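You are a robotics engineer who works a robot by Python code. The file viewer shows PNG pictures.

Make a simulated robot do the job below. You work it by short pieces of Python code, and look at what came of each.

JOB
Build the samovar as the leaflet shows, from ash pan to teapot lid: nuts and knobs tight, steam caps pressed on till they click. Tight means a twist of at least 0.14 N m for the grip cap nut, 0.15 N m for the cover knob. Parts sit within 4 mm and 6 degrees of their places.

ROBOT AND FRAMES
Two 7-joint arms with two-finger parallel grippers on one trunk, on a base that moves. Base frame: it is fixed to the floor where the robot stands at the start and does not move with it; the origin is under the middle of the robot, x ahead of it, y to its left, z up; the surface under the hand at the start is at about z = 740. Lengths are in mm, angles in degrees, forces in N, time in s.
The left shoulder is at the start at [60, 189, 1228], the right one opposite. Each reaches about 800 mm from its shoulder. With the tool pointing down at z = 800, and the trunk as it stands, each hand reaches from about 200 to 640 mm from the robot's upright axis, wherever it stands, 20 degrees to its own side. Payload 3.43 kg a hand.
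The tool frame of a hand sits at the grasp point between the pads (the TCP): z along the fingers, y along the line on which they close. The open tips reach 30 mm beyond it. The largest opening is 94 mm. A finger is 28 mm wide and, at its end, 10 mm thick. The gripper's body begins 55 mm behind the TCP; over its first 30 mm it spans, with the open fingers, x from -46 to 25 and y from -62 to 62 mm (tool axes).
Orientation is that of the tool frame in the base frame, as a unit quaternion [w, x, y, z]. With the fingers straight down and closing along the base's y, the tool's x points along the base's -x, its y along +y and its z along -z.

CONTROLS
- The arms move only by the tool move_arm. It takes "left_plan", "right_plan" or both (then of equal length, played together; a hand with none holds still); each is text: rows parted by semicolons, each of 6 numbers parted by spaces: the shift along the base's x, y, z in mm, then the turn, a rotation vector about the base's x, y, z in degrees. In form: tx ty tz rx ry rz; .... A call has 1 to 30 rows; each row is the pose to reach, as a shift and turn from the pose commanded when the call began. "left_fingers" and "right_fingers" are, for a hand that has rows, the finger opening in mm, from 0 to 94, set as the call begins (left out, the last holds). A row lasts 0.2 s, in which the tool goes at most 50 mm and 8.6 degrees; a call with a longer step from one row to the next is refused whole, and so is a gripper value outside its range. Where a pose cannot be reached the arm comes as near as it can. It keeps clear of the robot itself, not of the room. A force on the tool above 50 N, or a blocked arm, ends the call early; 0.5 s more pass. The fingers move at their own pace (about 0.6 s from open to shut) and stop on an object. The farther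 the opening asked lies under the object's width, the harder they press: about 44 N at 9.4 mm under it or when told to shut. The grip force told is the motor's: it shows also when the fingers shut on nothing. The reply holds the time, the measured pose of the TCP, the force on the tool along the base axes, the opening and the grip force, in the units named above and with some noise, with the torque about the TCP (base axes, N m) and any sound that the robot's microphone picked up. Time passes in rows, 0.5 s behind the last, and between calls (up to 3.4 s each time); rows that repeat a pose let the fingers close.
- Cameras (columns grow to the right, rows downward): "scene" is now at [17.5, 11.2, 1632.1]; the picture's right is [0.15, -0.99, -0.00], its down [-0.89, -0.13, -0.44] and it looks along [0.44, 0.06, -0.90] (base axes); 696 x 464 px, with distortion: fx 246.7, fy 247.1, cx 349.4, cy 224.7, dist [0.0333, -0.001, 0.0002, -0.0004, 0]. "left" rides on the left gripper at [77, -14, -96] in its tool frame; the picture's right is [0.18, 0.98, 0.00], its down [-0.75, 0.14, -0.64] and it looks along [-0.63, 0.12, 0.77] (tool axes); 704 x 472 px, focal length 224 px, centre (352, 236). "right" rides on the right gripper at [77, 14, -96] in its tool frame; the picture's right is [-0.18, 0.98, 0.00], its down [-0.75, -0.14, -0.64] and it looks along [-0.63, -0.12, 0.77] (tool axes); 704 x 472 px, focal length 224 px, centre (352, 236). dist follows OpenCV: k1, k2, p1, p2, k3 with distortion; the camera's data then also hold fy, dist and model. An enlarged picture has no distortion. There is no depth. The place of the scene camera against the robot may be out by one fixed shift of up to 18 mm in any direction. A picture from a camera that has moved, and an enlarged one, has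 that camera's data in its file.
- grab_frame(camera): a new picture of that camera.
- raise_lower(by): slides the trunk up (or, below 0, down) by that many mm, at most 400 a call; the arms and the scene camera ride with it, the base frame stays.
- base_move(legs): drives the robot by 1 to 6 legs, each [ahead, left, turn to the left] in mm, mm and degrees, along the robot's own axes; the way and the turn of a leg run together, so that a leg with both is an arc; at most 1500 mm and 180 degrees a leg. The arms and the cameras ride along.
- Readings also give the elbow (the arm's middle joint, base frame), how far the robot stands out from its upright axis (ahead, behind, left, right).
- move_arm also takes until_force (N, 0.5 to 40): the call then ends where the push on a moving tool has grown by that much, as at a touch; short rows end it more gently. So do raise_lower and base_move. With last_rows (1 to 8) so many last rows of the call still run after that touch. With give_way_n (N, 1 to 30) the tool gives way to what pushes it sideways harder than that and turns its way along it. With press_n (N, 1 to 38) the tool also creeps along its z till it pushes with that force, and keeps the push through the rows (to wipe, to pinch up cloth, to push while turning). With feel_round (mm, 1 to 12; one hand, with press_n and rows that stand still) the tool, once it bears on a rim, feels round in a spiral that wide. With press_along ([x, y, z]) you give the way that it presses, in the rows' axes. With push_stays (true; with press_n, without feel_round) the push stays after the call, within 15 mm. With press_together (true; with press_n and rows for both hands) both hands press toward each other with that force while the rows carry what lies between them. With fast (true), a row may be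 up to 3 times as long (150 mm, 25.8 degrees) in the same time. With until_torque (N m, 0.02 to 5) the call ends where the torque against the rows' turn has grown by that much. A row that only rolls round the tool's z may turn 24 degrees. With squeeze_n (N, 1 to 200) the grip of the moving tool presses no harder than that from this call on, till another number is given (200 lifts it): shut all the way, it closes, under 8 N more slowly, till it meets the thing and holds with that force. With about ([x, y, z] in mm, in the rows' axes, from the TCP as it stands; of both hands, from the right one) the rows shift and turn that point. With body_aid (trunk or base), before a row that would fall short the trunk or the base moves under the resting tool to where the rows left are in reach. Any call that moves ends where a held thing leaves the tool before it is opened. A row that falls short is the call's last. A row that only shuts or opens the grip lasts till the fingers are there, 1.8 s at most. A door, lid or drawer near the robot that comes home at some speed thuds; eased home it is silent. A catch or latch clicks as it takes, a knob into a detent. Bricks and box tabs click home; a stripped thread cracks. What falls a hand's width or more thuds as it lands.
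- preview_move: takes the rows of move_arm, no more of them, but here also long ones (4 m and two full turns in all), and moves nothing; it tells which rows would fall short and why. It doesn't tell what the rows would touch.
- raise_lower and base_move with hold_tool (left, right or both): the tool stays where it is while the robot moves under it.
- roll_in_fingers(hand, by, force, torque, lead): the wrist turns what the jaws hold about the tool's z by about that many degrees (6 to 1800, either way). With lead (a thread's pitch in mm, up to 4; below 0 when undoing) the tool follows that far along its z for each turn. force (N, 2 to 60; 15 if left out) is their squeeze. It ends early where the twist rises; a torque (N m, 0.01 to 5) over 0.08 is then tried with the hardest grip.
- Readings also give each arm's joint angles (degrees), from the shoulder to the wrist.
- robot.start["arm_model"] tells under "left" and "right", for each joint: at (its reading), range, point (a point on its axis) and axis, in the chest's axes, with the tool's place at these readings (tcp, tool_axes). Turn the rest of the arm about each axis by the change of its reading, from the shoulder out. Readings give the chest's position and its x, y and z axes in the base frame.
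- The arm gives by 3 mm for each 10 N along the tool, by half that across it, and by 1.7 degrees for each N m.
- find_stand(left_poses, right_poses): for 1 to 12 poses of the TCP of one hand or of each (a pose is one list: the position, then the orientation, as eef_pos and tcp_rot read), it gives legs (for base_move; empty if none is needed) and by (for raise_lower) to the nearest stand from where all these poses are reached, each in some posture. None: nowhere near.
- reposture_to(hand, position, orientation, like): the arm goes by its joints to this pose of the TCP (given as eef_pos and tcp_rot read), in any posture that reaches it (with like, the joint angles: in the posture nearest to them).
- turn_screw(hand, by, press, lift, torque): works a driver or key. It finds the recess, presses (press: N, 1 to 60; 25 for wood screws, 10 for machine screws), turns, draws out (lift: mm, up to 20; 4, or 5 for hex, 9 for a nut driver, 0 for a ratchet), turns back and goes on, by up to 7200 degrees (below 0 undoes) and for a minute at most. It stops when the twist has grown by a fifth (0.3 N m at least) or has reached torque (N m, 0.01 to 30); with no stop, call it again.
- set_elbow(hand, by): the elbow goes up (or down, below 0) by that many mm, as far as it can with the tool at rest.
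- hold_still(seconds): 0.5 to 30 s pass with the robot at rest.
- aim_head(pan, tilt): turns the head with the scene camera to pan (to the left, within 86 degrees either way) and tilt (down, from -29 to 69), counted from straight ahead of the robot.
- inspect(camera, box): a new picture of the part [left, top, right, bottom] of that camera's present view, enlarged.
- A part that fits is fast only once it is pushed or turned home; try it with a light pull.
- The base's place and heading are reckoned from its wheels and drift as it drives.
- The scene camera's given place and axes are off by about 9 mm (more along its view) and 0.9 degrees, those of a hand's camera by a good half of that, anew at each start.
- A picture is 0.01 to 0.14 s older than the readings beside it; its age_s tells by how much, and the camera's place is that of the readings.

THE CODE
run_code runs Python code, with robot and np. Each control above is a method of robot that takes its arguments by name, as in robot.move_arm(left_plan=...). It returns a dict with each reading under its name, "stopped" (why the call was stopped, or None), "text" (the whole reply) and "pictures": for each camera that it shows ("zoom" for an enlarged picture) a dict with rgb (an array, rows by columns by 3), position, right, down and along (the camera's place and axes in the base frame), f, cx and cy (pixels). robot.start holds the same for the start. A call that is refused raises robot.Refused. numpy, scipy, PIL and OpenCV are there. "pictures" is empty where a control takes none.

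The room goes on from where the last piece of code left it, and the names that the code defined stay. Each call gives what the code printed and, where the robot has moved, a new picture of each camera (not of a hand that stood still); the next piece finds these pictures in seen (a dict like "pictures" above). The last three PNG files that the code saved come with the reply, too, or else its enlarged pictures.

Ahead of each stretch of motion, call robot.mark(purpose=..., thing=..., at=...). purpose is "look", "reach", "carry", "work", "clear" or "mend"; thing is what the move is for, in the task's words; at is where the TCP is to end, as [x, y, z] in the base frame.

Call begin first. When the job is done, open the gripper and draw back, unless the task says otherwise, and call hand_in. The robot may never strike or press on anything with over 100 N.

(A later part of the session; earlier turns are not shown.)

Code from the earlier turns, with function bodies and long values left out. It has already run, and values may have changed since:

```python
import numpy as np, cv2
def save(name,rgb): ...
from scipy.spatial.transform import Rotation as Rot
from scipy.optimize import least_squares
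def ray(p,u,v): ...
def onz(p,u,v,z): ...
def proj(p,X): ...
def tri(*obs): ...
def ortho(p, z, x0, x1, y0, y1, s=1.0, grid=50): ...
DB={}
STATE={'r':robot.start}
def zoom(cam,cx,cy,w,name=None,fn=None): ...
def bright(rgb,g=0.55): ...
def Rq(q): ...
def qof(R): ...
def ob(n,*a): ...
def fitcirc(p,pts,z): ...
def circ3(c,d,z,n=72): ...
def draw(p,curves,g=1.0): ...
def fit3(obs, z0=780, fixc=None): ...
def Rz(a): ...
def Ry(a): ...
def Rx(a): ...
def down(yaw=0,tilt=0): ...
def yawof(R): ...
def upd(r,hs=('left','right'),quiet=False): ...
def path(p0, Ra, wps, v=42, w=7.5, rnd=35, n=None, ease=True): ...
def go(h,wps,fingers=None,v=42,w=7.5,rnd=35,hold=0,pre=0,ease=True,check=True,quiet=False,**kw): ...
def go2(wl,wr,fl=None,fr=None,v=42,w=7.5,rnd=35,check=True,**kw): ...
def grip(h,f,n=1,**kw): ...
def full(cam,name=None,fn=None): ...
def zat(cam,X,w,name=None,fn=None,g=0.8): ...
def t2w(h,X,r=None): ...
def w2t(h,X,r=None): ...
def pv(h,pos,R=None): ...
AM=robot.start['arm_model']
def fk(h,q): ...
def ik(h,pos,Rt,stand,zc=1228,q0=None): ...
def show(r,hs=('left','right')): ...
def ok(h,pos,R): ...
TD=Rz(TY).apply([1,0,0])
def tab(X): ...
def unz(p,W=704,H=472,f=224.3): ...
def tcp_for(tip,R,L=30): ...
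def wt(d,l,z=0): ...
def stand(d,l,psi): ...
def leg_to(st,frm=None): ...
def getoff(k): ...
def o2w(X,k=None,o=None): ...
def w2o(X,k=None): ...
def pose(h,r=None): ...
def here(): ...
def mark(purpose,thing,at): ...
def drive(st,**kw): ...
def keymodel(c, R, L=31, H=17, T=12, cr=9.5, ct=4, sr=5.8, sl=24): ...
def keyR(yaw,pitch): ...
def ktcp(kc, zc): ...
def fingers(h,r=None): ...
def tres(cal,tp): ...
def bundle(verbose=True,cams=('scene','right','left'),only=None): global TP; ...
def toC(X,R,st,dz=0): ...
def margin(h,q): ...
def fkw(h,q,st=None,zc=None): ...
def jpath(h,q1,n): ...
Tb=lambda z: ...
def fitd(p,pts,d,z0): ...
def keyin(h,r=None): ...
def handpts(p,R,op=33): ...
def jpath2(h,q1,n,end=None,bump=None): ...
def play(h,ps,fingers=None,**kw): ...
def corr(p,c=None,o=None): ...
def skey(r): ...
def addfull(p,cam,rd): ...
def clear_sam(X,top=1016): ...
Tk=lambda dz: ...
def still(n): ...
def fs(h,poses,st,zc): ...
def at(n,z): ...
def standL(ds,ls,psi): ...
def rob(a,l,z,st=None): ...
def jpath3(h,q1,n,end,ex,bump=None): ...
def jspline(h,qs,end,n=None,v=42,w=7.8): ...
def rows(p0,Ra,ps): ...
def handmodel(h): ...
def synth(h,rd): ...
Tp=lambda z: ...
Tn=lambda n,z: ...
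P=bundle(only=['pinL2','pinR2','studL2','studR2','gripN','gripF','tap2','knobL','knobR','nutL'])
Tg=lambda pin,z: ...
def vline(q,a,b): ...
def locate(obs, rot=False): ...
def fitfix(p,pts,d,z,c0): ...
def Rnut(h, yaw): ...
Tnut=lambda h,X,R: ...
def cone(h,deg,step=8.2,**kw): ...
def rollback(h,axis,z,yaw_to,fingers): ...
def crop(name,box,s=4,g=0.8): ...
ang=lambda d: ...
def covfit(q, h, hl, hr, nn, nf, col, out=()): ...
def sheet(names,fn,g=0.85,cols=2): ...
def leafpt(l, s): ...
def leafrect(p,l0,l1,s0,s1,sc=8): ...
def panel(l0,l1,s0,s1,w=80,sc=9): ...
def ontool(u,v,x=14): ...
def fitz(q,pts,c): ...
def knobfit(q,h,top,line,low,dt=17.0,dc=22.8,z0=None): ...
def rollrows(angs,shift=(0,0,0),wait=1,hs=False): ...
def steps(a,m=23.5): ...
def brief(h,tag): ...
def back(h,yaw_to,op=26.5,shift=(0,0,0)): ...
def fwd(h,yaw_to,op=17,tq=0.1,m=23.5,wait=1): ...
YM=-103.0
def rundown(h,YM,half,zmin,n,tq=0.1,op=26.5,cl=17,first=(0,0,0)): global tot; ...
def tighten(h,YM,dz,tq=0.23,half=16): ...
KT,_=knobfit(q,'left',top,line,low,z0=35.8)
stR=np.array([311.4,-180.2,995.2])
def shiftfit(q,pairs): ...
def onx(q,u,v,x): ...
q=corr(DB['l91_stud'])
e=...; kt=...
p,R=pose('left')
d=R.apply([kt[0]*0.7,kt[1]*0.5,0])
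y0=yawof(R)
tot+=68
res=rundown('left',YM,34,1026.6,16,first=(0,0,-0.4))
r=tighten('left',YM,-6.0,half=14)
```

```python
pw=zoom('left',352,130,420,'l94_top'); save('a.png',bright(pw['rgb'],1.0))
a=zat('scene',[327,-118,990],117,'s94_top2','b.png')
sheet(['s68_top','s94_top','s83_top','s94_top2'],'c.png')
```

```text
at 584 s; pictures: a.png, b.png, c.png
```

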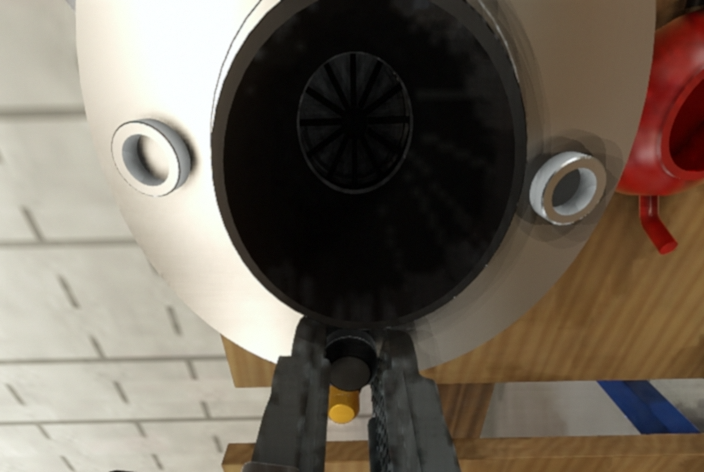

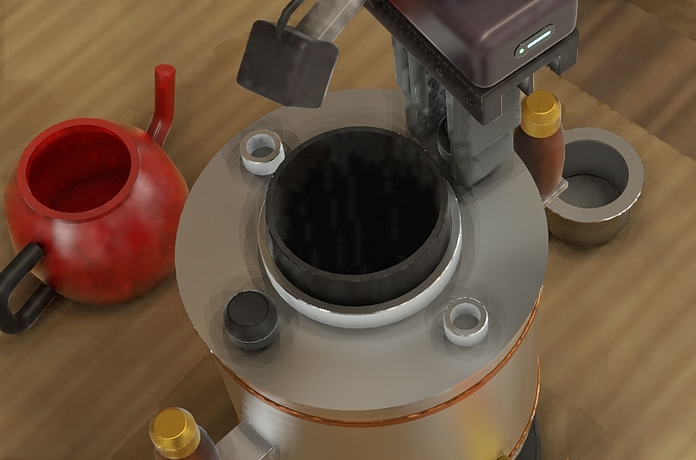

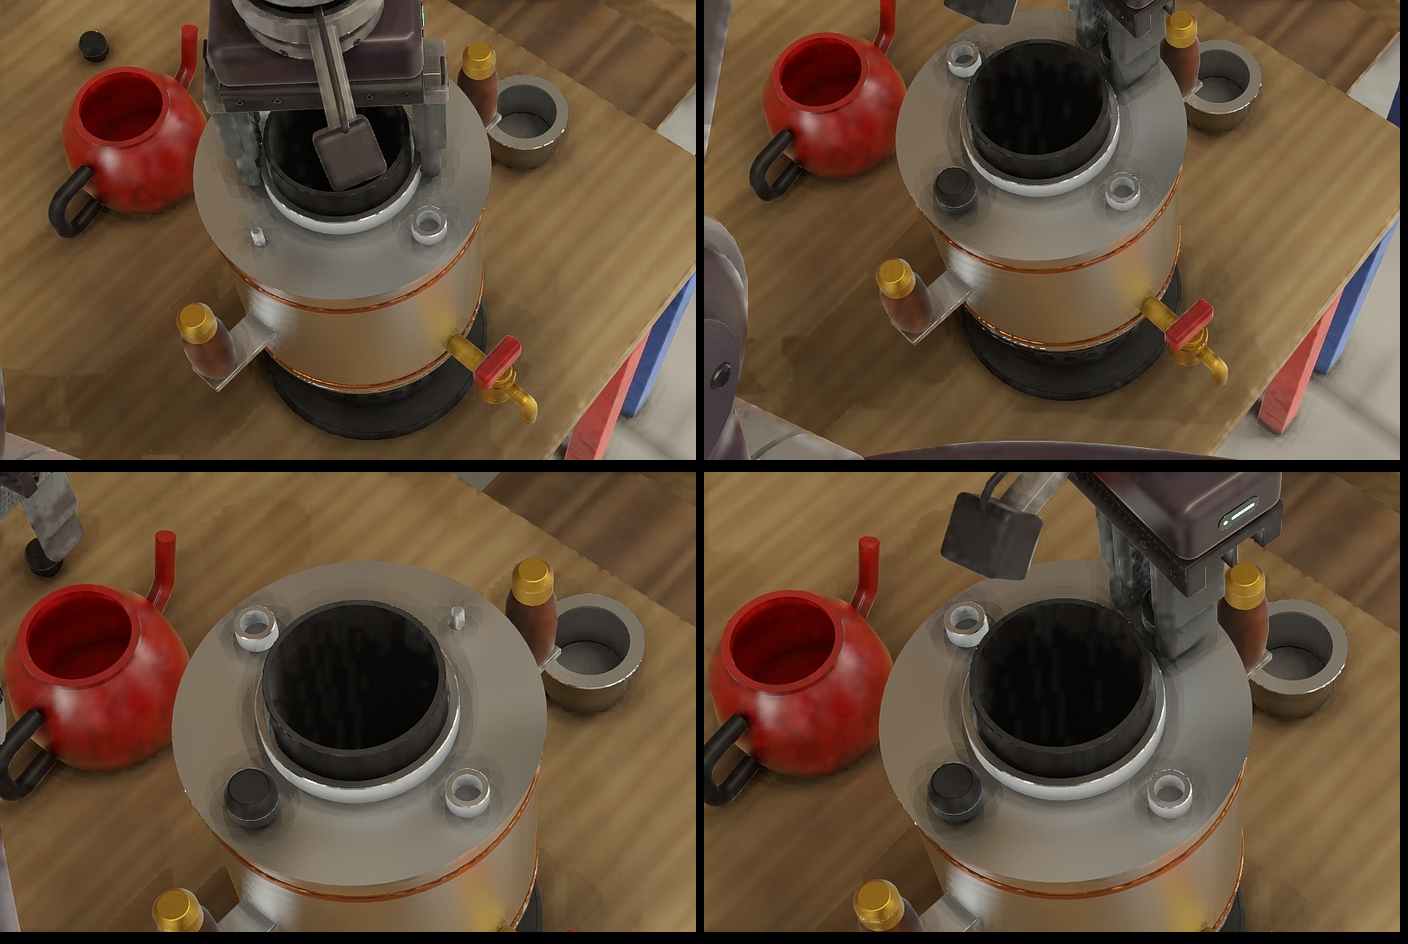

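```python
for nm,pts in (('s61_top',None),('s83_top',dict(nF=(467,316),nB=(256,150.5),nutL=(175,432),nutR=(533,99),strainer=(593,166),spout=(166,64))),('s94_top2',dict(nF=(465,317),nB=(262.5,146),nutL=(173,422),nutR=(541,103),strainer=(592,171),spout=(165,70)))):
    q=corr(DB[nm])
    if pts is None: pts=dict(nutL=(173,441),nutR=(541,105),strainer=(601,177),spout=(166,75))
    Z=dict(nF=993.8,nB=993.8,nutL=970,nutR=970,strainer=780,spout=812)
    X={k:onz(q,*v,Z[k]) for k,v in pts.items()}
    print(nm,'nuts',((X['nutL']+X['nutR'])/2).round(1),ang(X['nutL']-X['nutR'])-90,'refs',X['strainer'].round(1),X['spout'].round(1))
    if 'nF' in X: print('   noz',((X['nF']+X['nB'])/2).round(1),ang(X['nB']-X['nF']))
q=corr(DB['l94_top']); A=onz(q,147,158,994);B=onz(q,574,191,994); print(A,B,(A+B)/2,np.linalg.norm(A-B),ang(B-A))
# base foot and the body's lower copper ring, scene camera
q=corr(DB['s94_top']); save('a.png',draw(q,[circ3([326,-121],178,744,120),circ3([322,-120],165,825,120)],0.7))
pz=zoom('scene',330,243,70,'s94_foot'); save('b.png',bright(pz['rgb'],0.55))
```

```text
s61_top nuts [ 320.4 -118.2  970. ] -13.379999999999995 refs [ 300.6 -328.   780. ] [ 557.  -247.1  812. ]
s83_top nuts [ 320.4 -118.1  970. ] -13.099999999999994 refs [ 300.2 -326.9  780. ] [ 557.  -247.5  812. ]
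   noz [ 320.2 -117.   993.8] -12.54
s94_top2 nuts [ 320.6 -122.1  970. ] -15.14 refs [ 300.3 -327.3  780. ] [ 557.3 -247.3  812. ]
   noz [ 320.5 -120.7  993.8] -14.67
[ 267.09222952 -105.26020002  994.        ] [ 388.50981939 -136.73280543  994.        ] [ 327.80102446 -120.99650273  994.        ] 125.43028351244483 -14.53
at 584 s; pictures: a.png, b.png
```

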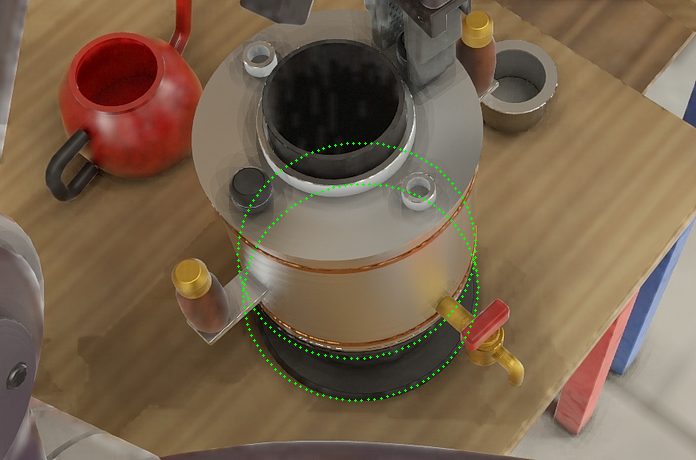

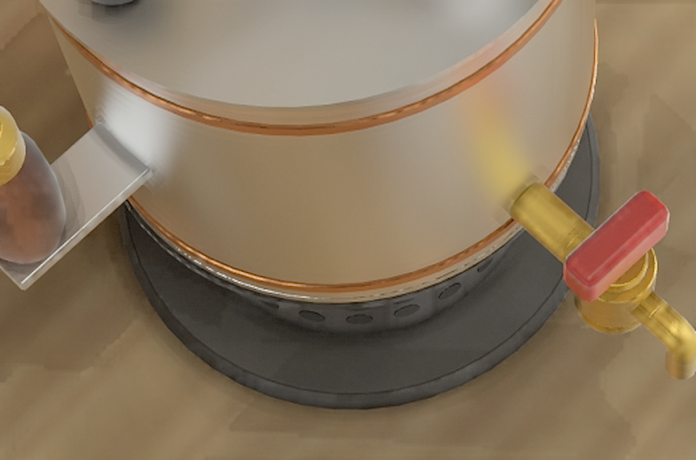

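```python
q=corr(DB['s94_foot'])
foot=[(121,235),(140,285),(175,335),(230,379),(290,403),(350,409),(410,401),(470,378),(530,335),(567,287),(598,190),(596,140)]
print('foot',fitcirc(q,foot,741), fitcirc(q,foot,744))
dots=np.array([(272,307),(312,317),(359,319),(406,309),(450,291),(486,264)])
def dotfit(q,row,z=767.1,r=60.5):
    def res(x):
        X=np.array([[x[0]+r*np.cos(np.radians(x[2]+i*15)),x[1]+r*np.sin(np.radians(x[2]+i*15)),z] for i in range(len(row))])
        return (proj(q,X)-row).ravel()
    s=min((least_squares(res,[322,-120,a0]) for a0 in range(0,360,45)),key=lambda s:s.cost); return s.x.round(1),np.abs(s.fun).max().round(1)
print('dots',dotfit(q,dots))
ringlo=[(133,204),(170,243),(230,275),(310,289),(380,285),(450,262),(510,222),(560,170),(590,100),(596,50)]
ringhi=[(50,20),(100,70),(170,111),(250,128),(330,127),(400,112),(470,80),(540,20)]
for z in (815,820,825,830): print('lo',z,fitcirc(q,ringlo,z))
for z in (960,965): print('hi',z,fitcirc(q,ringhi,z))
q=corr(DB['s68_top']); save('a.png',cv2.resize(bright(DB['s68_top']['rgb'],0.55)[280:460,240:540],None,fx=3,fy=3,interpolation=cv2.INTER_CUBIC))
print('foot before',fitcirc(q,[(264,365),(275,392),(300,418),(335,434),(370,438),(410,432),(445,413),(470,388),(488,335)],741))
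q=corr(DB['s94_top']);print('foot now',fitcirc(q,[(259,328),(270,355),(295,380),(330,396),(362,400),(402,394),(437,375),(460,351),(479,295)],741))
```

```text
foot (array([ 321.3, -119.8]), np.float64(169.7), np.float64(0.6)) (array([ 320.5, -118.9]), np.float64(169.1), np.float64(0.6))
dots (array([ 320. , -117.8,   92.9]), np.float64(3.3))
lo 815 (array([ 330.9, -132.5]), np.float64(170.2), np.float64(0.78))
lo 820 (array([ 329.3, -130.6]), np.float64(169.0), np.float64(0.78))
lo 825 (array([ 327.8, -128.8]), np.float64(167.9), np.float64(0.77))
lo 830 (array([ 326.2, -126.9]), np.float64(166.7), np.float64(0.77))
hi 960 (array([ 323.3, -122.9]), np.float64(163.7), np.float64(0.56))
hi 965 (array([ 321.5, -120.6]), np.float64(162.3), np.float64(0.56))
foot before (array([ 322.2, -121.3]), np.float64(172.1), np.float64(0.82))
foot now (array([ 320.9, -120.5]), np.float64(171.4), np.float64(0.8))
at 584 s; pictures: a.png
```

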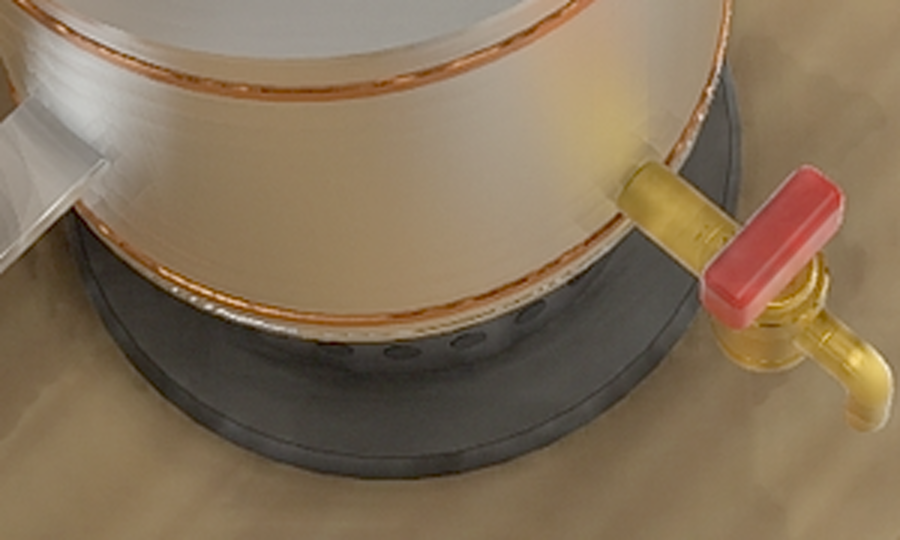

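```python
p,R=pose('left'); print(P['capR'],P['capL'],AM['left']['range'])
Rs=down(-14,6); cp=np.array([752.5,41.5,740]); 
hov=cp+[0,0,36]-Rs.apply([0,0,34])
wps=[(p+[0,0,50],R),(np.array([480,-120,1060.]),down(-80)),(np.array([690,25,930.]),down(-25,6)),(hov+[-6,0,30],Rs),(hov,Rs)]
ps=[(p,R)]*2+path(p,R,wps,rnd=20); print(len(ps),[clear_sam(handpts(a,b,44),1006) for a,b in ps]); print([round(802-(handpts(a,b,44)@TD).max()) for a,b in ps])
print([(a-p).round().tolist() for a,b in ps[:8]])
print(robot.preview_move(left_plan=rows(p,R,ps))['text'])
```

```text
[751.6540101   41.21125999 753.98036139] [753.01994341 188.74708992 754.07743609] [[-129.0, 129.0], [-18.0, 155.0], [-26.0, 95.0], [2.0, 147.0], [-164.0, 164.0], [-115.0, 55.0], [-172.0, 172.0]]
20 [(0, 225), (0, 225), (6, 229), (34, 225), (32, 220), (30, 195), (27, 171), (38, 171), (61, 147), (91, 123), (105, 103), (125, 90), (153, 86), (176, 83), (198, 92), (217, 106), (233, 122), (250, 142), (257, 150), (260, 152)]
[398, 398, 398, 387, 355, 317, 277, 239, 210, 185, 162, 140, 119, 100, 81, 64, 49, 34, 27, 25]
[[0.0, 0.0, 0.0], [0.0, 0.0, 0.0], [0.0, 0.0, 20.0], [12.0, 4.0, 48.0], [49.0, 18.0, 47.0], [88.0, 32.0, 44.0], [126.0, 46.0, 41.0], [163.0, 61.0, 37.0]]
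every row is in reach
at 584 s; pictures: scene
```

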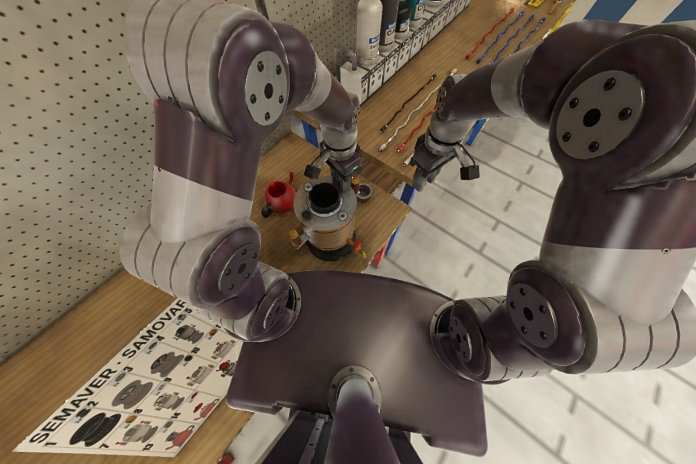

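```python
mark('reach','steam cap',hov-[0,0,36])
go('left',wps,fingers=44,pre=2,rnd=20)
zat('left',cp+[0,0,8],140,'l95_cap','a.png',g=0.7)
zat('scene',[327,-121,990],117,'s95_top','b.png'); zat('right',[327,-121,990],230,'r95_top','c.png')
```

```text
t 589.5 stopped: None | robot [83.0, 145.4, -71.9] chest z 1143.1
left [748.6  42.5 813.1] yaw -13.7 z [ 0.098 -0.028 -0.995] F [0.1, 0.2, 0.2] T [0.01, 0.01, 0.0] open 43.3 grip 0.0 q [56.1, 52.4, 27.9, 68.9, 0.4, 24.7, -0.3]
   left joints allow a turn about the tool's z of: [170.0, -170.0]
at 590 s; pictures: scene, left, a.png, b.png, c.png
```

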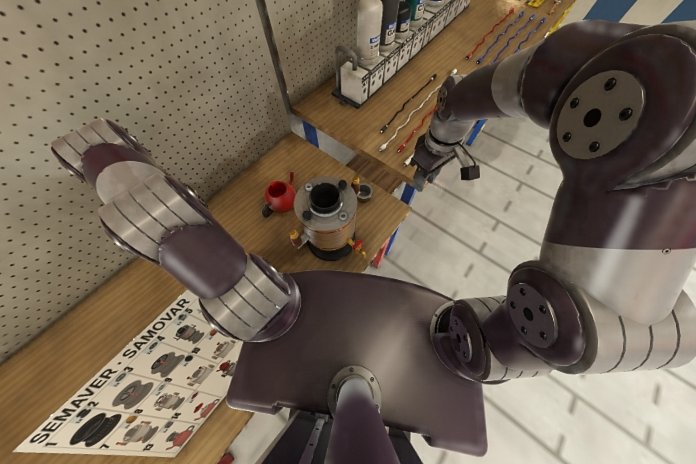

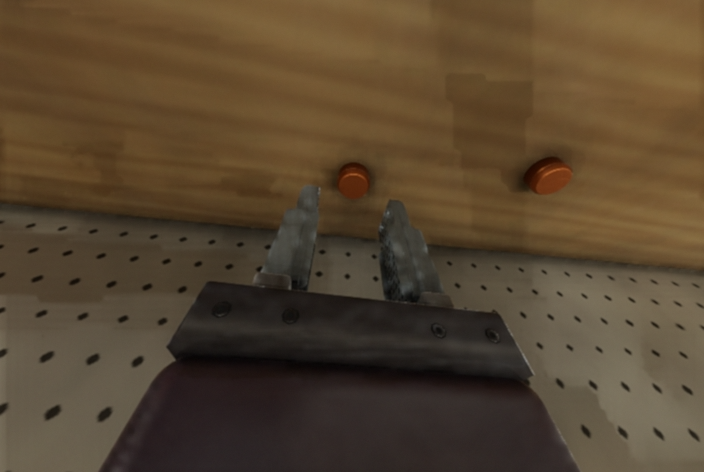

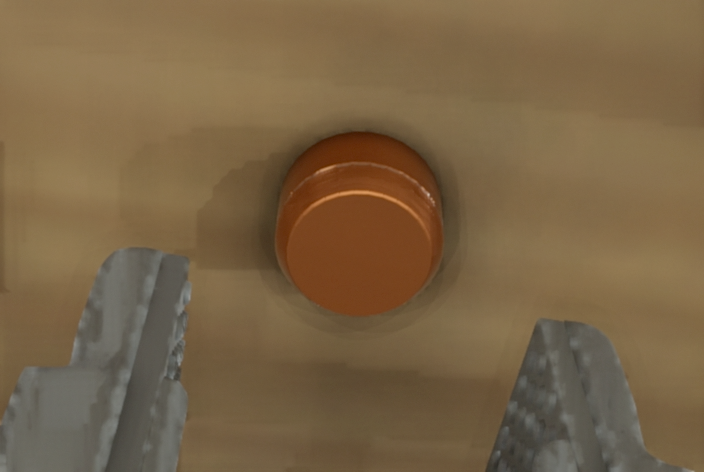

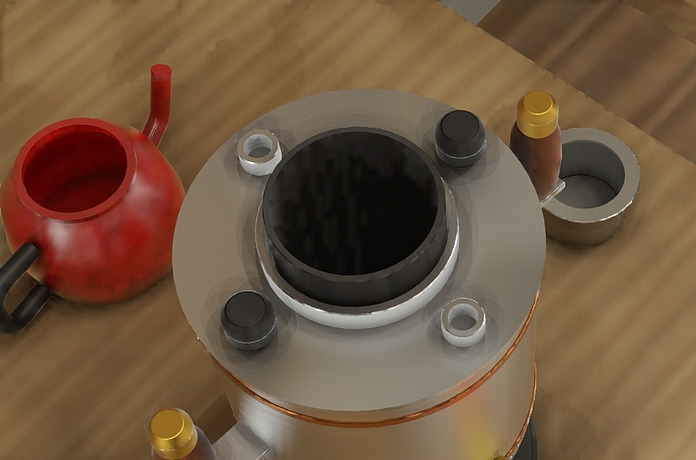

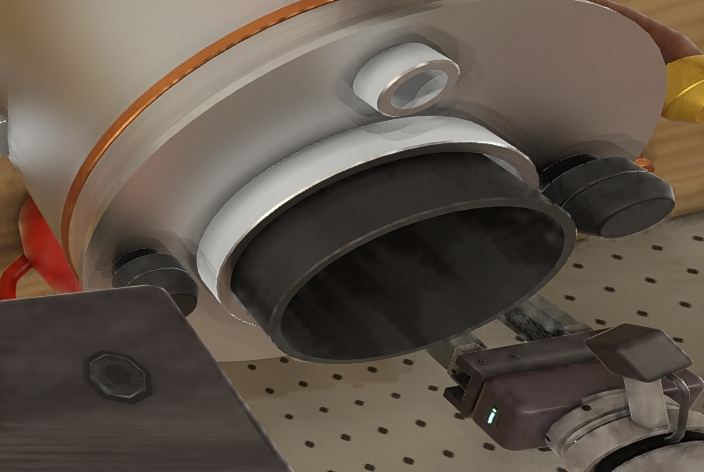

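```python
q=corr(DB['l95_cap'])
top=[(286,253),(297,217),(326,195),(358,190),(392,196),(420,218),(431,253),(420,288),(392,310),(358,317),(324,310),(297,287)]
line=[(282,210),(300,184),(328,167),(358,162),(390,167),(418,185),(437,212)]
low=[(297,160),(326,137),(358,131),(392,138),(420,160)]
for z in (752,754,756): print(z,fitcirc(q,top,z))
cc_=fitcirc(q,top,754)[0]; print(fitz(q,line,cc_),fitz(q,low,cc_))
```

```text
752 (array([753.7,  42.3]), np.float64(22.9), np.float64(0.23))
754 (array([752.4,  42.4]), np.float64(22.6), np.float64(0.23))
756 (array([751.1,  42.5]), np.float64(22.3), np.float64(0.23))
(array([748.4,  25.5]), np.float64(0.08)) (array([737.8,  24.4]), np.float64(0.17))
at 590 s; pictures: none, as the robot has not moved
```

```python
cp=np.array([752.2,42.4,740.]); t=tcp_for(cp+[0,0,4.2],Rs)
go('left',[(t+[0,0,16],Rs),(t,Rs)],v=10,rnd=8,fingers=38)
print(t,t2w('left',[0,0,30]))
zat('left',cp+[0,0,8],140,'l96_cap','a.png',g=0.7)
```

```text
t 591.1 stopped: None | robot [83.0, 145.4, -71.9] chest z 1143.1
left [750.3  44.3 771.8] yaw -13.7 z [ 0.102 -0.022 -0.995] F [-0.1, 1.3, 1.6] T [0.0, 0.03, 0.0] open 37.5 grip 0.1 q [56.0, 59.4, 27.8, 64.1, -0.6, 22.5, 0.7]
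   left joints allow a turn about the tool's z of: [170.0, -170.0]
[749.15729436  43.15863172 774.03565686] [753.37892943  43.64283311 741.96437008]
at 591 s; pictures: scene, left, a.png
```

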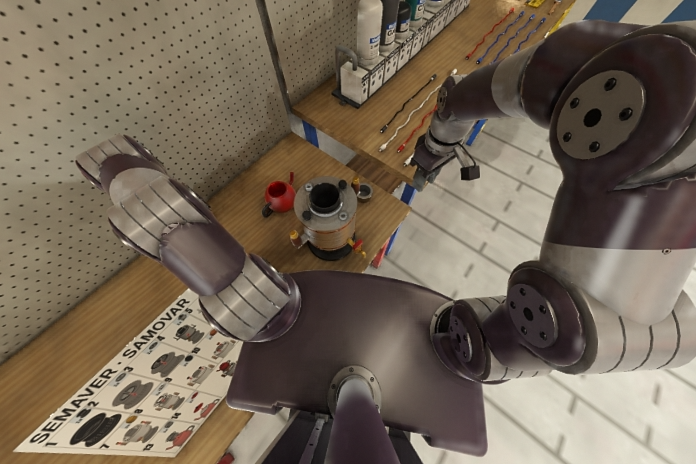

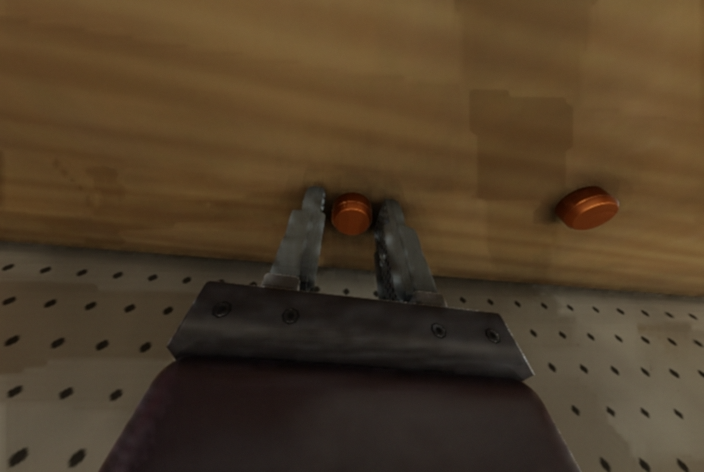

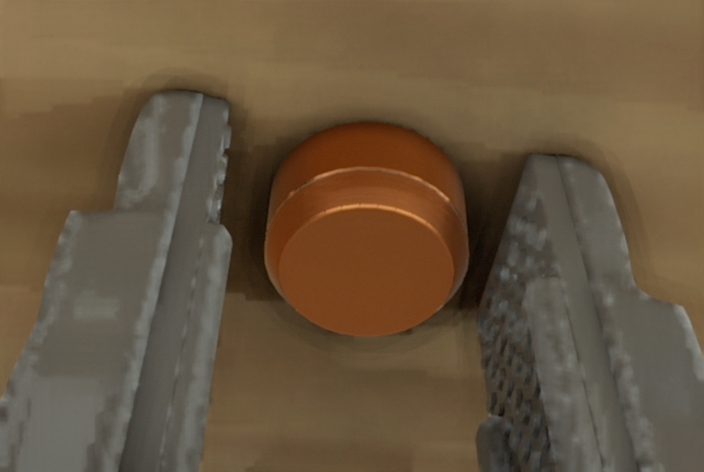

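```python
def capfit(q,h,top,line,low,z0=None,nrm=(0,0,1)):
    def res(x):
        r=[]
        for pts,hh,dd in ((top,14.5,22.6),(line,9.5,25.4),(low,0,25.4)):
            for u,v in pts: r.append(np.linalg.norm(onz(q,u,v,x[2]+hh)[:2]-x[:2])-dd/2)
        if z0 is not None: r.append((x[2]-z0)*0.2)
        return r
    b=t2w(h,[0,0,34]); s=least_squares(res,b); return s.x.round(2),w2t(h,s.x).round(2),np.abs(s.fun).max().round(2)
q=corr(DB['l96_cap'])
top=[(279,271),(293,234),(327,210),(366,204),(406,211),(440,235),(454,272),(440,306),(406,329),(366,335),(326,328),(293,305)]
line=[(275,215),(298,189),(332,172),(367,168),(403,173),(437,192),(460,220)]
low=[(290,155),(327,129),(367,122),(407,130),(443,157)]
print(capfit(q,'left',top,line,low),capfit(q,'left',top,line,low,740))
p,R=pose('left')
play('left',[(p+[0,-0.3,1.8],R)]*2)
grip('left',0)
zat('left',cp+[0,0,8],140,'l97_cap','a.png',g=0.7)
```

```text
(array([753.66,  44.03, 739.42]), array([ 0.08,  0.43, 32.55]), np.float64(0.29)) (array([753.61,  44.03, 739.49]), array([ 0.13,  0.42, 32.47]), np.float64(0.29))
t 591.5 stopped: None | robot [83.0, 145.4, -71.9] chest z 1143.0
left [749.3  42.8 773.2] yaw -13.7 z [ 0.104 -0.022 -0.994] F [0.3, -0.1, 1.2] T [0.0, 0.0, 0.03] open 37.4 grip 0.0 q [55.9, 59.0, 27.9, 64.5, -0.6, 22.4, 0.7]
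   left joints allow a turn about the tool's z of: [170.0, -170.0]
t 592.1 stopped: None | robot [83.0, 145.4, -71.9] chest z 1143.1
left [748.8  42.7 772.8] yaw -13.7 z [ 0.102 -0.022 -0.995] F [-0.1, 0.0, -1.0] T [-0.03, -0.02, 0.02] open 24.8 grip 44.0 q [55.9, 59.0, 27.9, 64.5, -0.6, 22.4, 0.8]
   left_mean force: [0.2, 0.04, 0.11] | left joints allow a turn about the tool's z of: [170.0, -170.0]
at 592 s; pictures: scene, left, a.png
```

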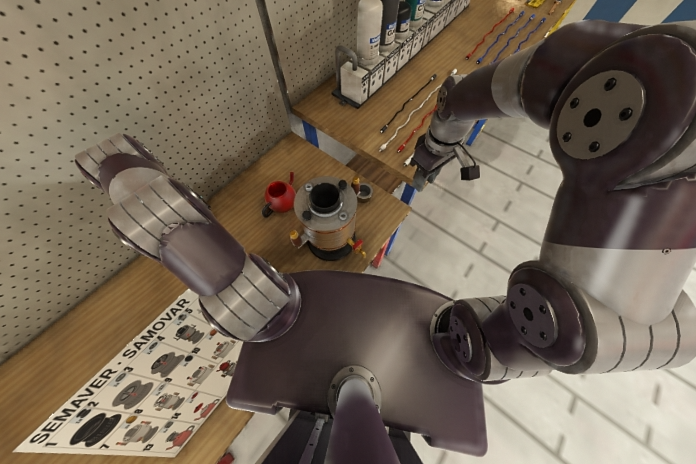

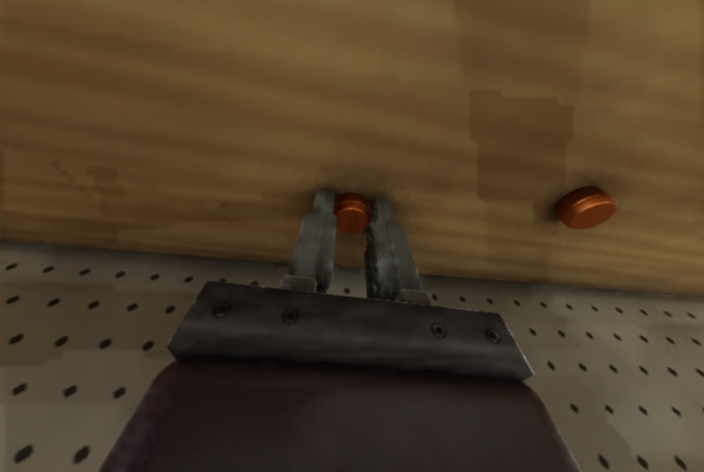

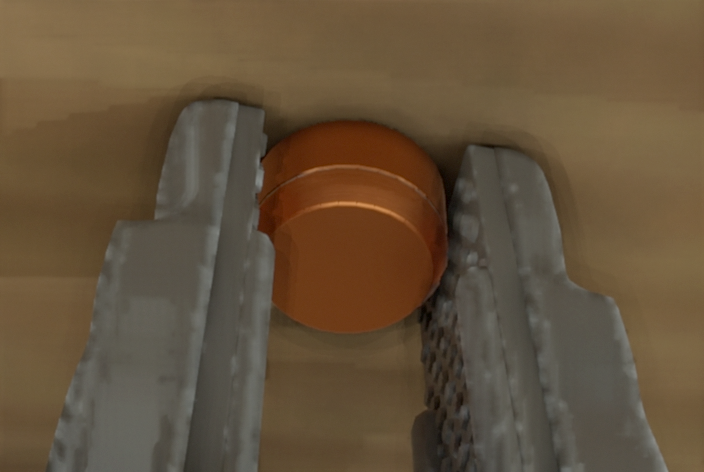

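```python
q=corr(DB['l97_cap'])
top=[(276,231),(309,208),(347,202),(386,208),(420,232),(433,268),(420,302),(386,326),(347,332),(308,325),(275,301)]
line=[(260,205),(280,185),(314,170),(348,166),(384,171),(418,190),(441,217)]
low=[(272,150),(308,127),(348,121),(388,129),(424,155)]
b,CAPT,e=capfit(q,'left',top,line,low,740); print(b,CAPT,e)
p,R=pose('left'); Rs=R
nzF=np.array([266.5,-105.0,994]); hov=nzF+[0,0,19]-Rs.apply(CAPT)
wps=[(p+[-6,0,50],Rs),(np.array([600,10,960.]),Rs),(np.array([450,-45,1075.]),Rs),(hov+[6,2,28],Rs),(hov,Rs)]
ps=path(p,R,wps,rnd=30); print(len(ps),[clear_sam(handpts(a,b,26),1016) for a,b in ps]); print([round(a[2]) for a,b in ps])
mark('carry','steam cap',hov-[0,0,29])
go('left',wps,rnd=30)
print(t2w('left',CAPT))
zat('left',t2w('left',CAPT+[0,0,5]),140,'l98_noz','a.png',g=0.8)
zat('right',nzF+[0,0,8],117,'r98_noz','b.png')
zat('scene',nzF,117,'s98_noz','c.png')
```

```text
[752.49  41.87 739.44] [-0.31 -0.06 33.57] 0.47
18 [(257, 150), (245, 139), (218, 113), (190, 85), (162, 60), (137, 39), (110, 39), (87, 66), (78, 72), (88, 96), (57, 113), (33, 114), (27, 148), (27, 151), (27, 183), (25, 217), (11, 224), (0, 222)]
[793, 828, 857, 885, 913, 940, 966, 990, 1014, 1038, 1061, 1074, 1075, 1075, 1075, 1072, 1058, 1046]
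t 596.6 stopped: None | robot [83.0, 145.4, -71.9] chest z 1143.1
left [ 263.1 -107.3 1047.4] yaw -13.7 z [ 0.104 -0.02  -0.994] F [0.6, 0.2, -0.4] T [0.0, -0.02, -0.02] open 24.8 grip 44.1 q [-29.4, -9.7, 30.4, 119.3, -9.5, 40.2, 92.8]
   left joints allow a turn about the tool's z of: [260.0, -80.0]
[ 266.84795711 -108.11439974 1014.05285205]
at 597 s; pictures: scene, left, a.png, b.png, c.png
```

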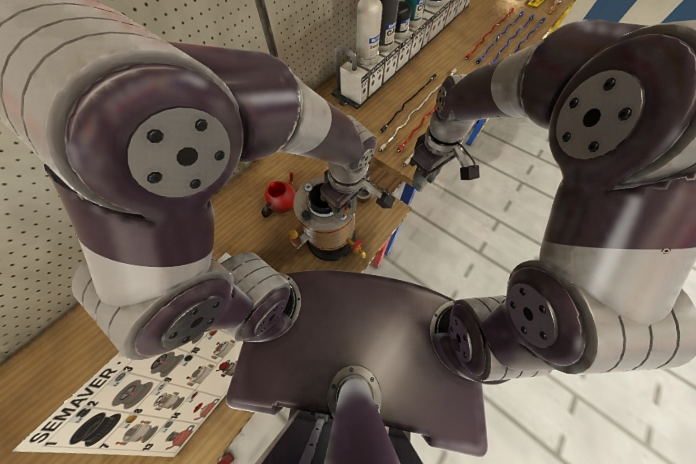

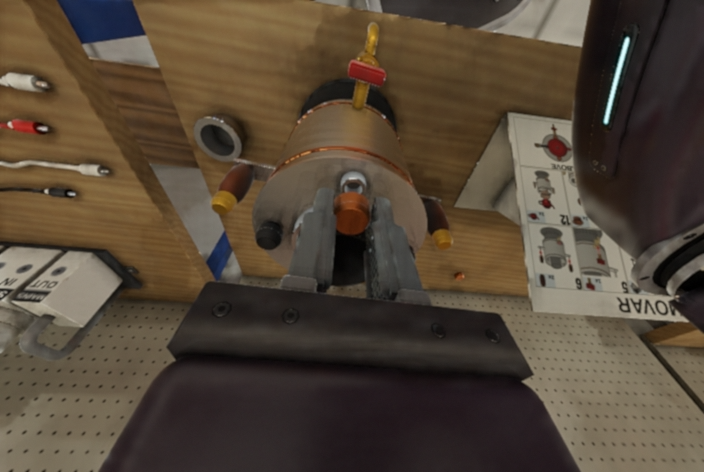

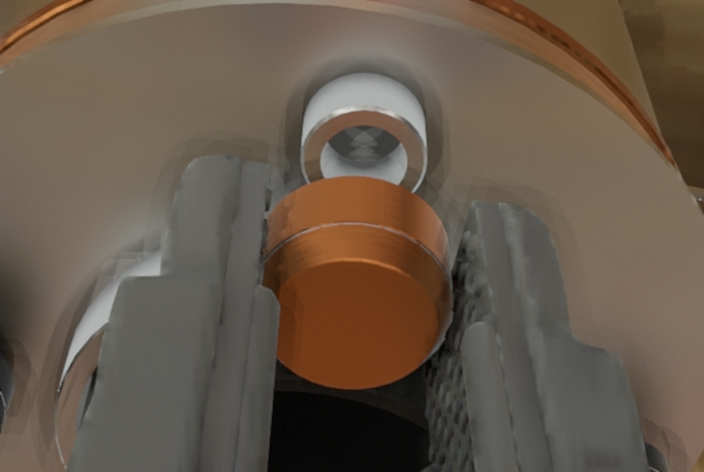

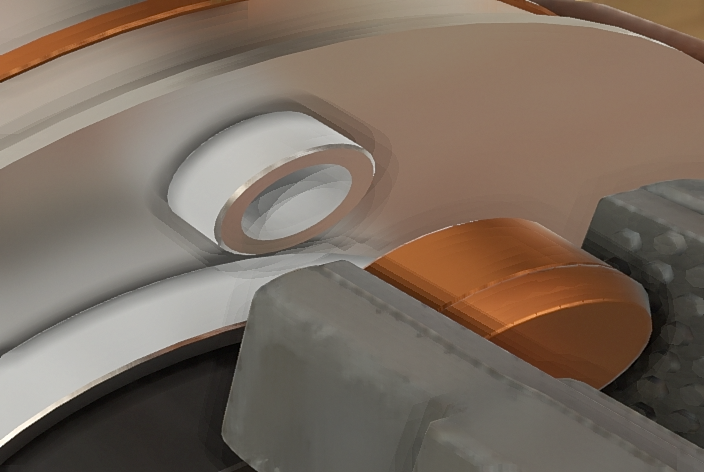

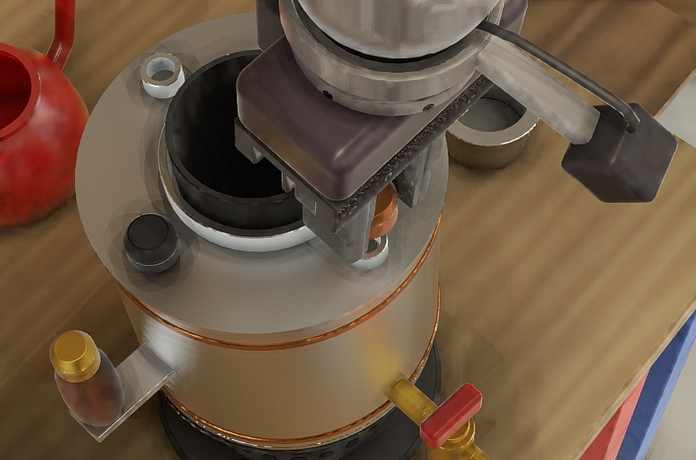

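```python
print('ref',fitcirc(corr(DB['l62_cov']),[(149,59),(160,30),(187,19),(215,33),(226,62),(215,91),(188,101),(160,88)],753.1),fitcirc(corr(DB['l62_cov']),[(161,61),(169,42),(187,35),(207,44),(214,64),(206,83),(188,90),(168,81)],753.1))
q=corr(DB['l98_noz']); qr=corr(DB['r98_noz'])
no=[(301,160),(310,132),(335,113),(364,107),(393,113),(418,133),(427,162),(420,186),(308,183)]
ni=[(320,160),(333,136),(364,125),(395,136),(408,162),(402,180),(324,177)]
for z in (992,994,996): print(z,fitcirc(q,no,z),fitcirc(q,ni,z))
nor=[(215,235),(225,203),(262,170),(305,150),(345,144),(370,155),(375,175),(360,205),(320,234),(275,251),(235,253)]
print('right',fitcirc(qr,nor,994),'both',fit3([(q,no),(qr,nor)],994))
top=[(283,291),(316,268),(354,261),(393,268),(427,291),(439,326),(427,358),(393,382),(354,389),(315,382),(282,358)]
line=[(268,258),(288,241),(320,227),(355,223),(391,228),(424,246),(447,274)]
low=[(279,203),(315,182),(355,176),(395,183),(430,208)]
b,CAPT,e=capfit(q,'left',top,line,low,1014); print(b,CAPT,e)
topr=[(490,338),(525,316),(570,302),(615,299),(645,308),(651,328),(635,360),(603,389)]
lowr=[(366,268),(410,242),(460,224),(505,217),(535,220)]
liner=[(441,309),(490,283),(540,267),(585,263),(615,268)]
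print('cap right',capfit(qr,'left',topr,liner,lowr,1014), fit3([(q,top),(qr,topr)],1028))
```

```text
ref (array([536.4, 140. ]), np.float64(18.7), np.float64(0.74)) (array([536.5, 139.7]), np.float64(12.8), np.float64(0.59))
992 (array([ 266.9, -106.8]), np.float64(19.0), np.float64(0.09)) (array([ 267. , -106.9]), np.float64(13.2), np.float64(0.04))
994 (array([ 265.6, -106.7]), np.float64(18.7), np.float64(0.09)) (array([ 265.7, -106.8]), np.float64(13.0), np.float64(0.04))
996 (array([ 264.2, -106.7]), np.float64(18.5), np.float64(0.09)) (array([ 264.3, -106.7]), np.float64(12.8), np.float64(0.04))
right (array([ 264.8, -106.4]), np.float64(18.9), np.float64(0.42)) both (array([ 265.2, -106.5,  993.9,   18.7]), 0.53)
[ 266.68 -107.93 1014.55] [-0.15  0.08 33.05] 0.79
cap right (array([ 266.58, -106.43, 1015.17]), array([ 0.22,  1.52, 32.4 ]), np.float64(0.61)) (array([ 265.3, -107.5, 1030.6,   22. ]), 0.77)
at 597 s; pictures: none, as the robot has not moved
```

```python
def posefit(obs,c0,shape,tilt=True,prior=None):
    # obs: list of (pic,[(pts,height,diameter)...])
    def res(x):
        n=Rot.from_rotvec(np.radians([x[3],x[4],0])).apply([0,0,1]); r=[]
        for q,cs in obs:
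            for pts,hh,dd in cs:
                cz=x[:3]+n*hh
                for u,v in pts:
                    o,d=ray(q,u,v); X=o+d*np.dot(cz-o,n)/np.dot(d,n); r.append(np.linalg.norm(X-cz)-dd/2)
        if prior is not None: r.append((x[2]-prior)*0.2)
        return np.array(r)
    s=least_squares(res,np.r_[c0,0,0]); return s.x.round(2),np.abs(s.fun).max().round(2)
L96=([(279,271),(293,234),(327,210),(366,204),(406,211),(440,235),(454,272),(440,306),(406,329),(366,335),(326,328),(293,305)],[(275,215),(298,189),(332,172),(367,168),(403,173),(437,192),(460,220)],[(290,155),(327,129),(367,122),(407,130),(443,157)])
L97=([(276,231),(309,208),(347,202),(386,208),(420,232),(433,268),(420,302),(386,326),(347,332),(308,325),(275,301)],[(260,205),(280,185),(314,170),(348,166),(384,171),(418,190),(441,217)],[(272,150),(308,127),(348,121),(388,129),(424,155)])
mk=lambda t:[(t[0],14.5,22.6),(t[1],9.5,25.4),(t[2],0,25.4)]
print(posefit([(corr(DB['l96_cap']),mk(L96))],[753,44,740],None))
print(posefit([(corr(DB['l97_cap']),mk(L97))],[753,44,740],None))
print(posefit([(q,mk((top,line,low)))],[266,-107,1014],None))
print(posefit([(qr,mk((topr,liner,lowr)))],[266,-107,1014],None))
print(posefit([(q,mk((top,line,low))),(qr,mk((topr,liner,lowr)))],[266,-107,1014],None))
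save('a.png',np.hstack([draw(q,[circ3(b,25.4,b[2],40),circ3(b,25.4,b[2]+9.5,40),circ3(b,22.6,b[2]+14.5,40)],0.8),draw(qr,[circ3(b,25.4,b[2],40),circ3(b,25.4,b[2]+9.5,40),circ3(b,22.6,b[2]+14.5,40)],0.8)]))
```

```text
(array([ 7.5352e+02,  4.3910e+01,  7.3951e+02, -5.6000e-01,  3.1000e-01]), np.float64(0.24))
(array([ 7.5224e+02,  4.1660e+01,  7.3957e+02, -9.8000e-01,  6.7000e-01]), np.float64(0.35))
(array([ 2.65350e+02, -1.08110e+02,  1.01551e+03, -9.60000e-01,
        2.46000e+00]), np.float64(0.6))
(array([ 2.65100e+02, -1.07410e+02,  1.01612e+03, -5.50000e-01,
        2.30000e-01]), np.float64(0.43))
(array([ 2.65090e+02, -1.07610e+02,  1.01611e+03,  9.00000e-02,
        7.80000e-01]), np.float64(0.74))
at 597 s; pictures: a.png
```

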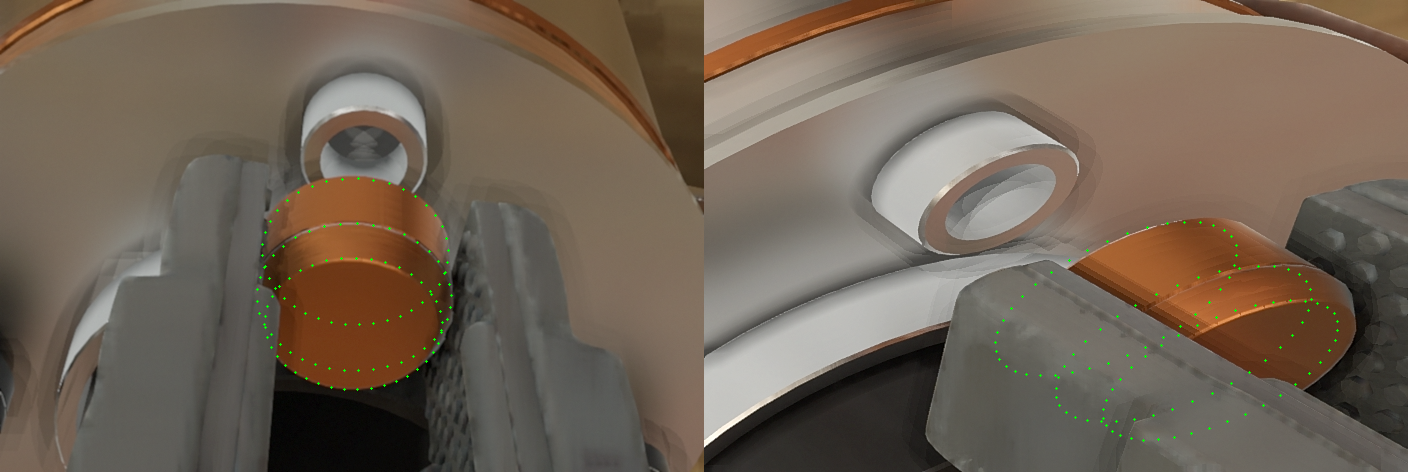

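```python
p,R=pose('left'); CAPT=w2t('left',[265.1,-107.6,1016.1]); print(CAPT)
go('left',[(p+[0.1,0.8,-18.5],R)],v=7)
print(t2w('left',CAPT))
zat('left',t2w('left',CAPT+[0,0,5]),140,'l99_noz','a.png',g=0.8)
zat('right',nzF+[0,0,8],117,'r99_noz','b.png')
```

```text
[ 1.28241976  0.03551685 31.34158089]
t 597.8 stopped: None | robot [83.0, 145.4, -71.9] chest z 1143.1
left [ 264.6 -103.2 1029.4] yaw -13.7 z [ 0.104 -0.02  -0.994] F [-0.1, 0.2, -0.1] T [0.0, 0.02, 0.01] open 24.8 grip 44.0 q [-29.2, -8.6, 32.6, 120.0, -10.4, 36.3, 93.7]
   left joints allow a turn about the tool's z of: [260.0, -80.0]
[ 266.63950662 -103.53552963  998.1       ]
at 598 s; pictures: scene, left, a.png, b.png
```

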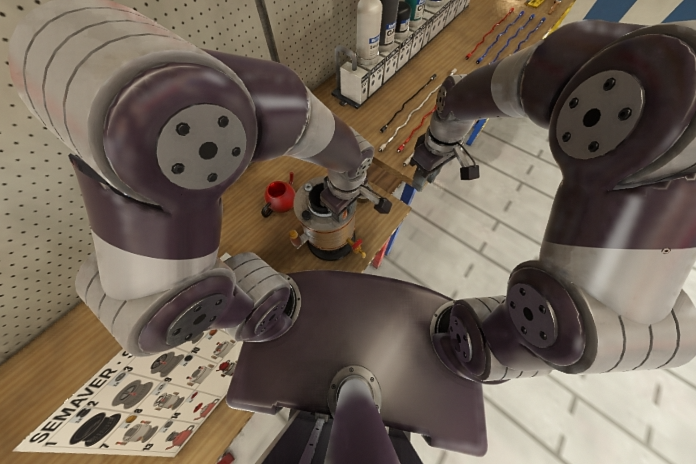

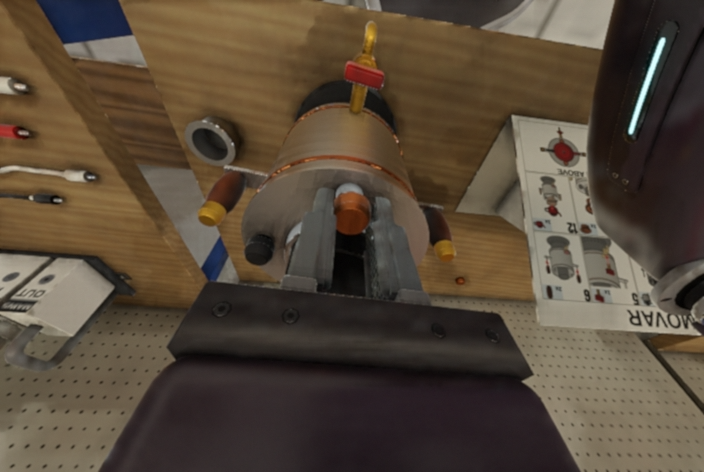

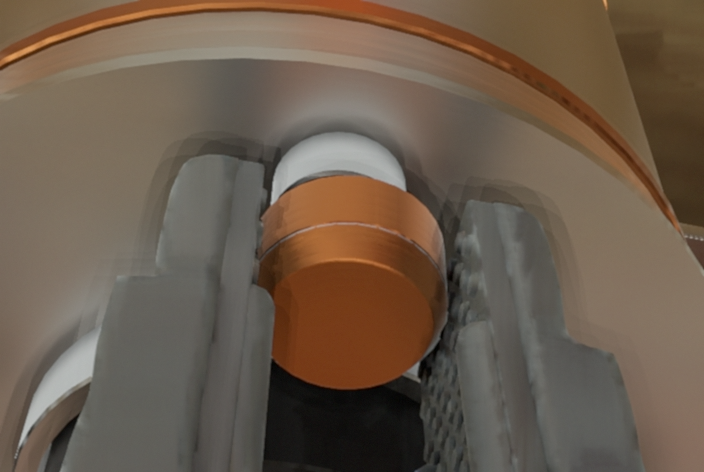

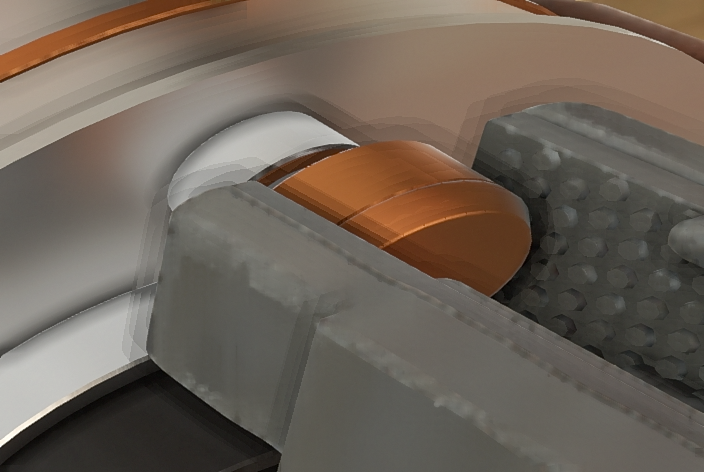

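```python
q=corr(DB['l99_noz']); qr=corr(DB['r99_noz'])
sh=np.array([-4,0])
Lc=[list(map(tuple,np.array(x)+sh)) for x in (top,line,low)]
topr2=[(382,247),(415,227),(455,214),(495,211),(522,218),(531,238),(518,268),(490,296)]
lowr2=[(273,188),(310,166),(350,149),(392,141),(425,143)]
liner2=[(338,223),(380,200),(425,185),(465,180),(495,183)]
cf=posefit([(q,mk(Lc)),(qr,mk((topr2,liner2,lowr2)))],[266,-107,998],None); print(cf)
nb=[(273,185),(282,160),(305,140),(338,131),(370,139),(395,160),(405,182)]
nt=[(283,190),(305,176),(338,170),(365,175)]
nbr=[(168,195),(180,162),(215,132),(260,114),(295,111),(315,117)]
ntr=[(252,179),(285,159),(320,147),(345,144)]
print(fitfix(q,nb,18.7,984,[265,-106]),fitfix(q,nt,18.7,994,[265,-106]),fitfix(qr,nbr,18.7,984,[265,-106]),fitfix(qr,ntr,18.7,994,[265,-106]))
print(capfit(q,'left',*Lc,998),capfit(qr,'left',topr2,liner2,lowr2,998))
```

```text
(array([ 2.6790e+02, -1.0367e+02,  9.9658e+02,  4.2000e-01,  1.2400e+00]), np.float64(0.78))
(array([ 266. , -105.4]), array([ 0.1, -0.1, -0.1,  0.2, -0. , -0.1,  0.1])) (array([ 265.3, -105.5]), array([ 0., -0., -0.,  0.])) (array([ 265.3, -105.8]), array([-0.1,  0.2,  0.2, -0.2, -0.2,  0.2])) (array([ 264.9, -106.2]), array([ 0., -0., -0.,  0.]))
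(array([ 268.02, -103.73,  996.81]), array([ 0.04,  0.17, 32.78]), np.float64(0.8)) (array([ 267.03, -104.55,  997.56]), array([ 0.72, -0.86, 31.94]), np.float64(0.36))
at 598 s; pictures: none, as the robot has not moved
```

```python
p,R=pose('left')
play('left',[(p+[-1.7,-1.3,-0.5],R)]*2)
zat('left',t2w('left',CAPT+[0,0,5]),140,'l100_noz','a.png',g=0.8)
zat('right',nzF+[0,0,8],117,'r100_noz','b.png')
print(DB['l100_noz']['cx'],DB['l99_noz']['cx'],DB['l100_noz']['cy'],DB['l99_noz']['cy'])
```

```text
t 598.3 stopped: None | robot [83.0, 145.4, -71.9] chest z 1143.1
left [ 263.2 -105.3 1028.4] yaw -13.7 z [ 0.104 -0.02  -0.994] F [0.0, 0.0, -0.1] T [0.0, 0.0, 0.02] open 24.8 grip 44.3 q [-29.5, -8.2, 32.6, 119.5, -10.4, 36.3, 94.0]
   left joints allow a turn about the tool's z of: [260.0, -80.0]
352.0 352.0 396.7 396.7
at 598 s; pictures: scene, a.png, b.png
```

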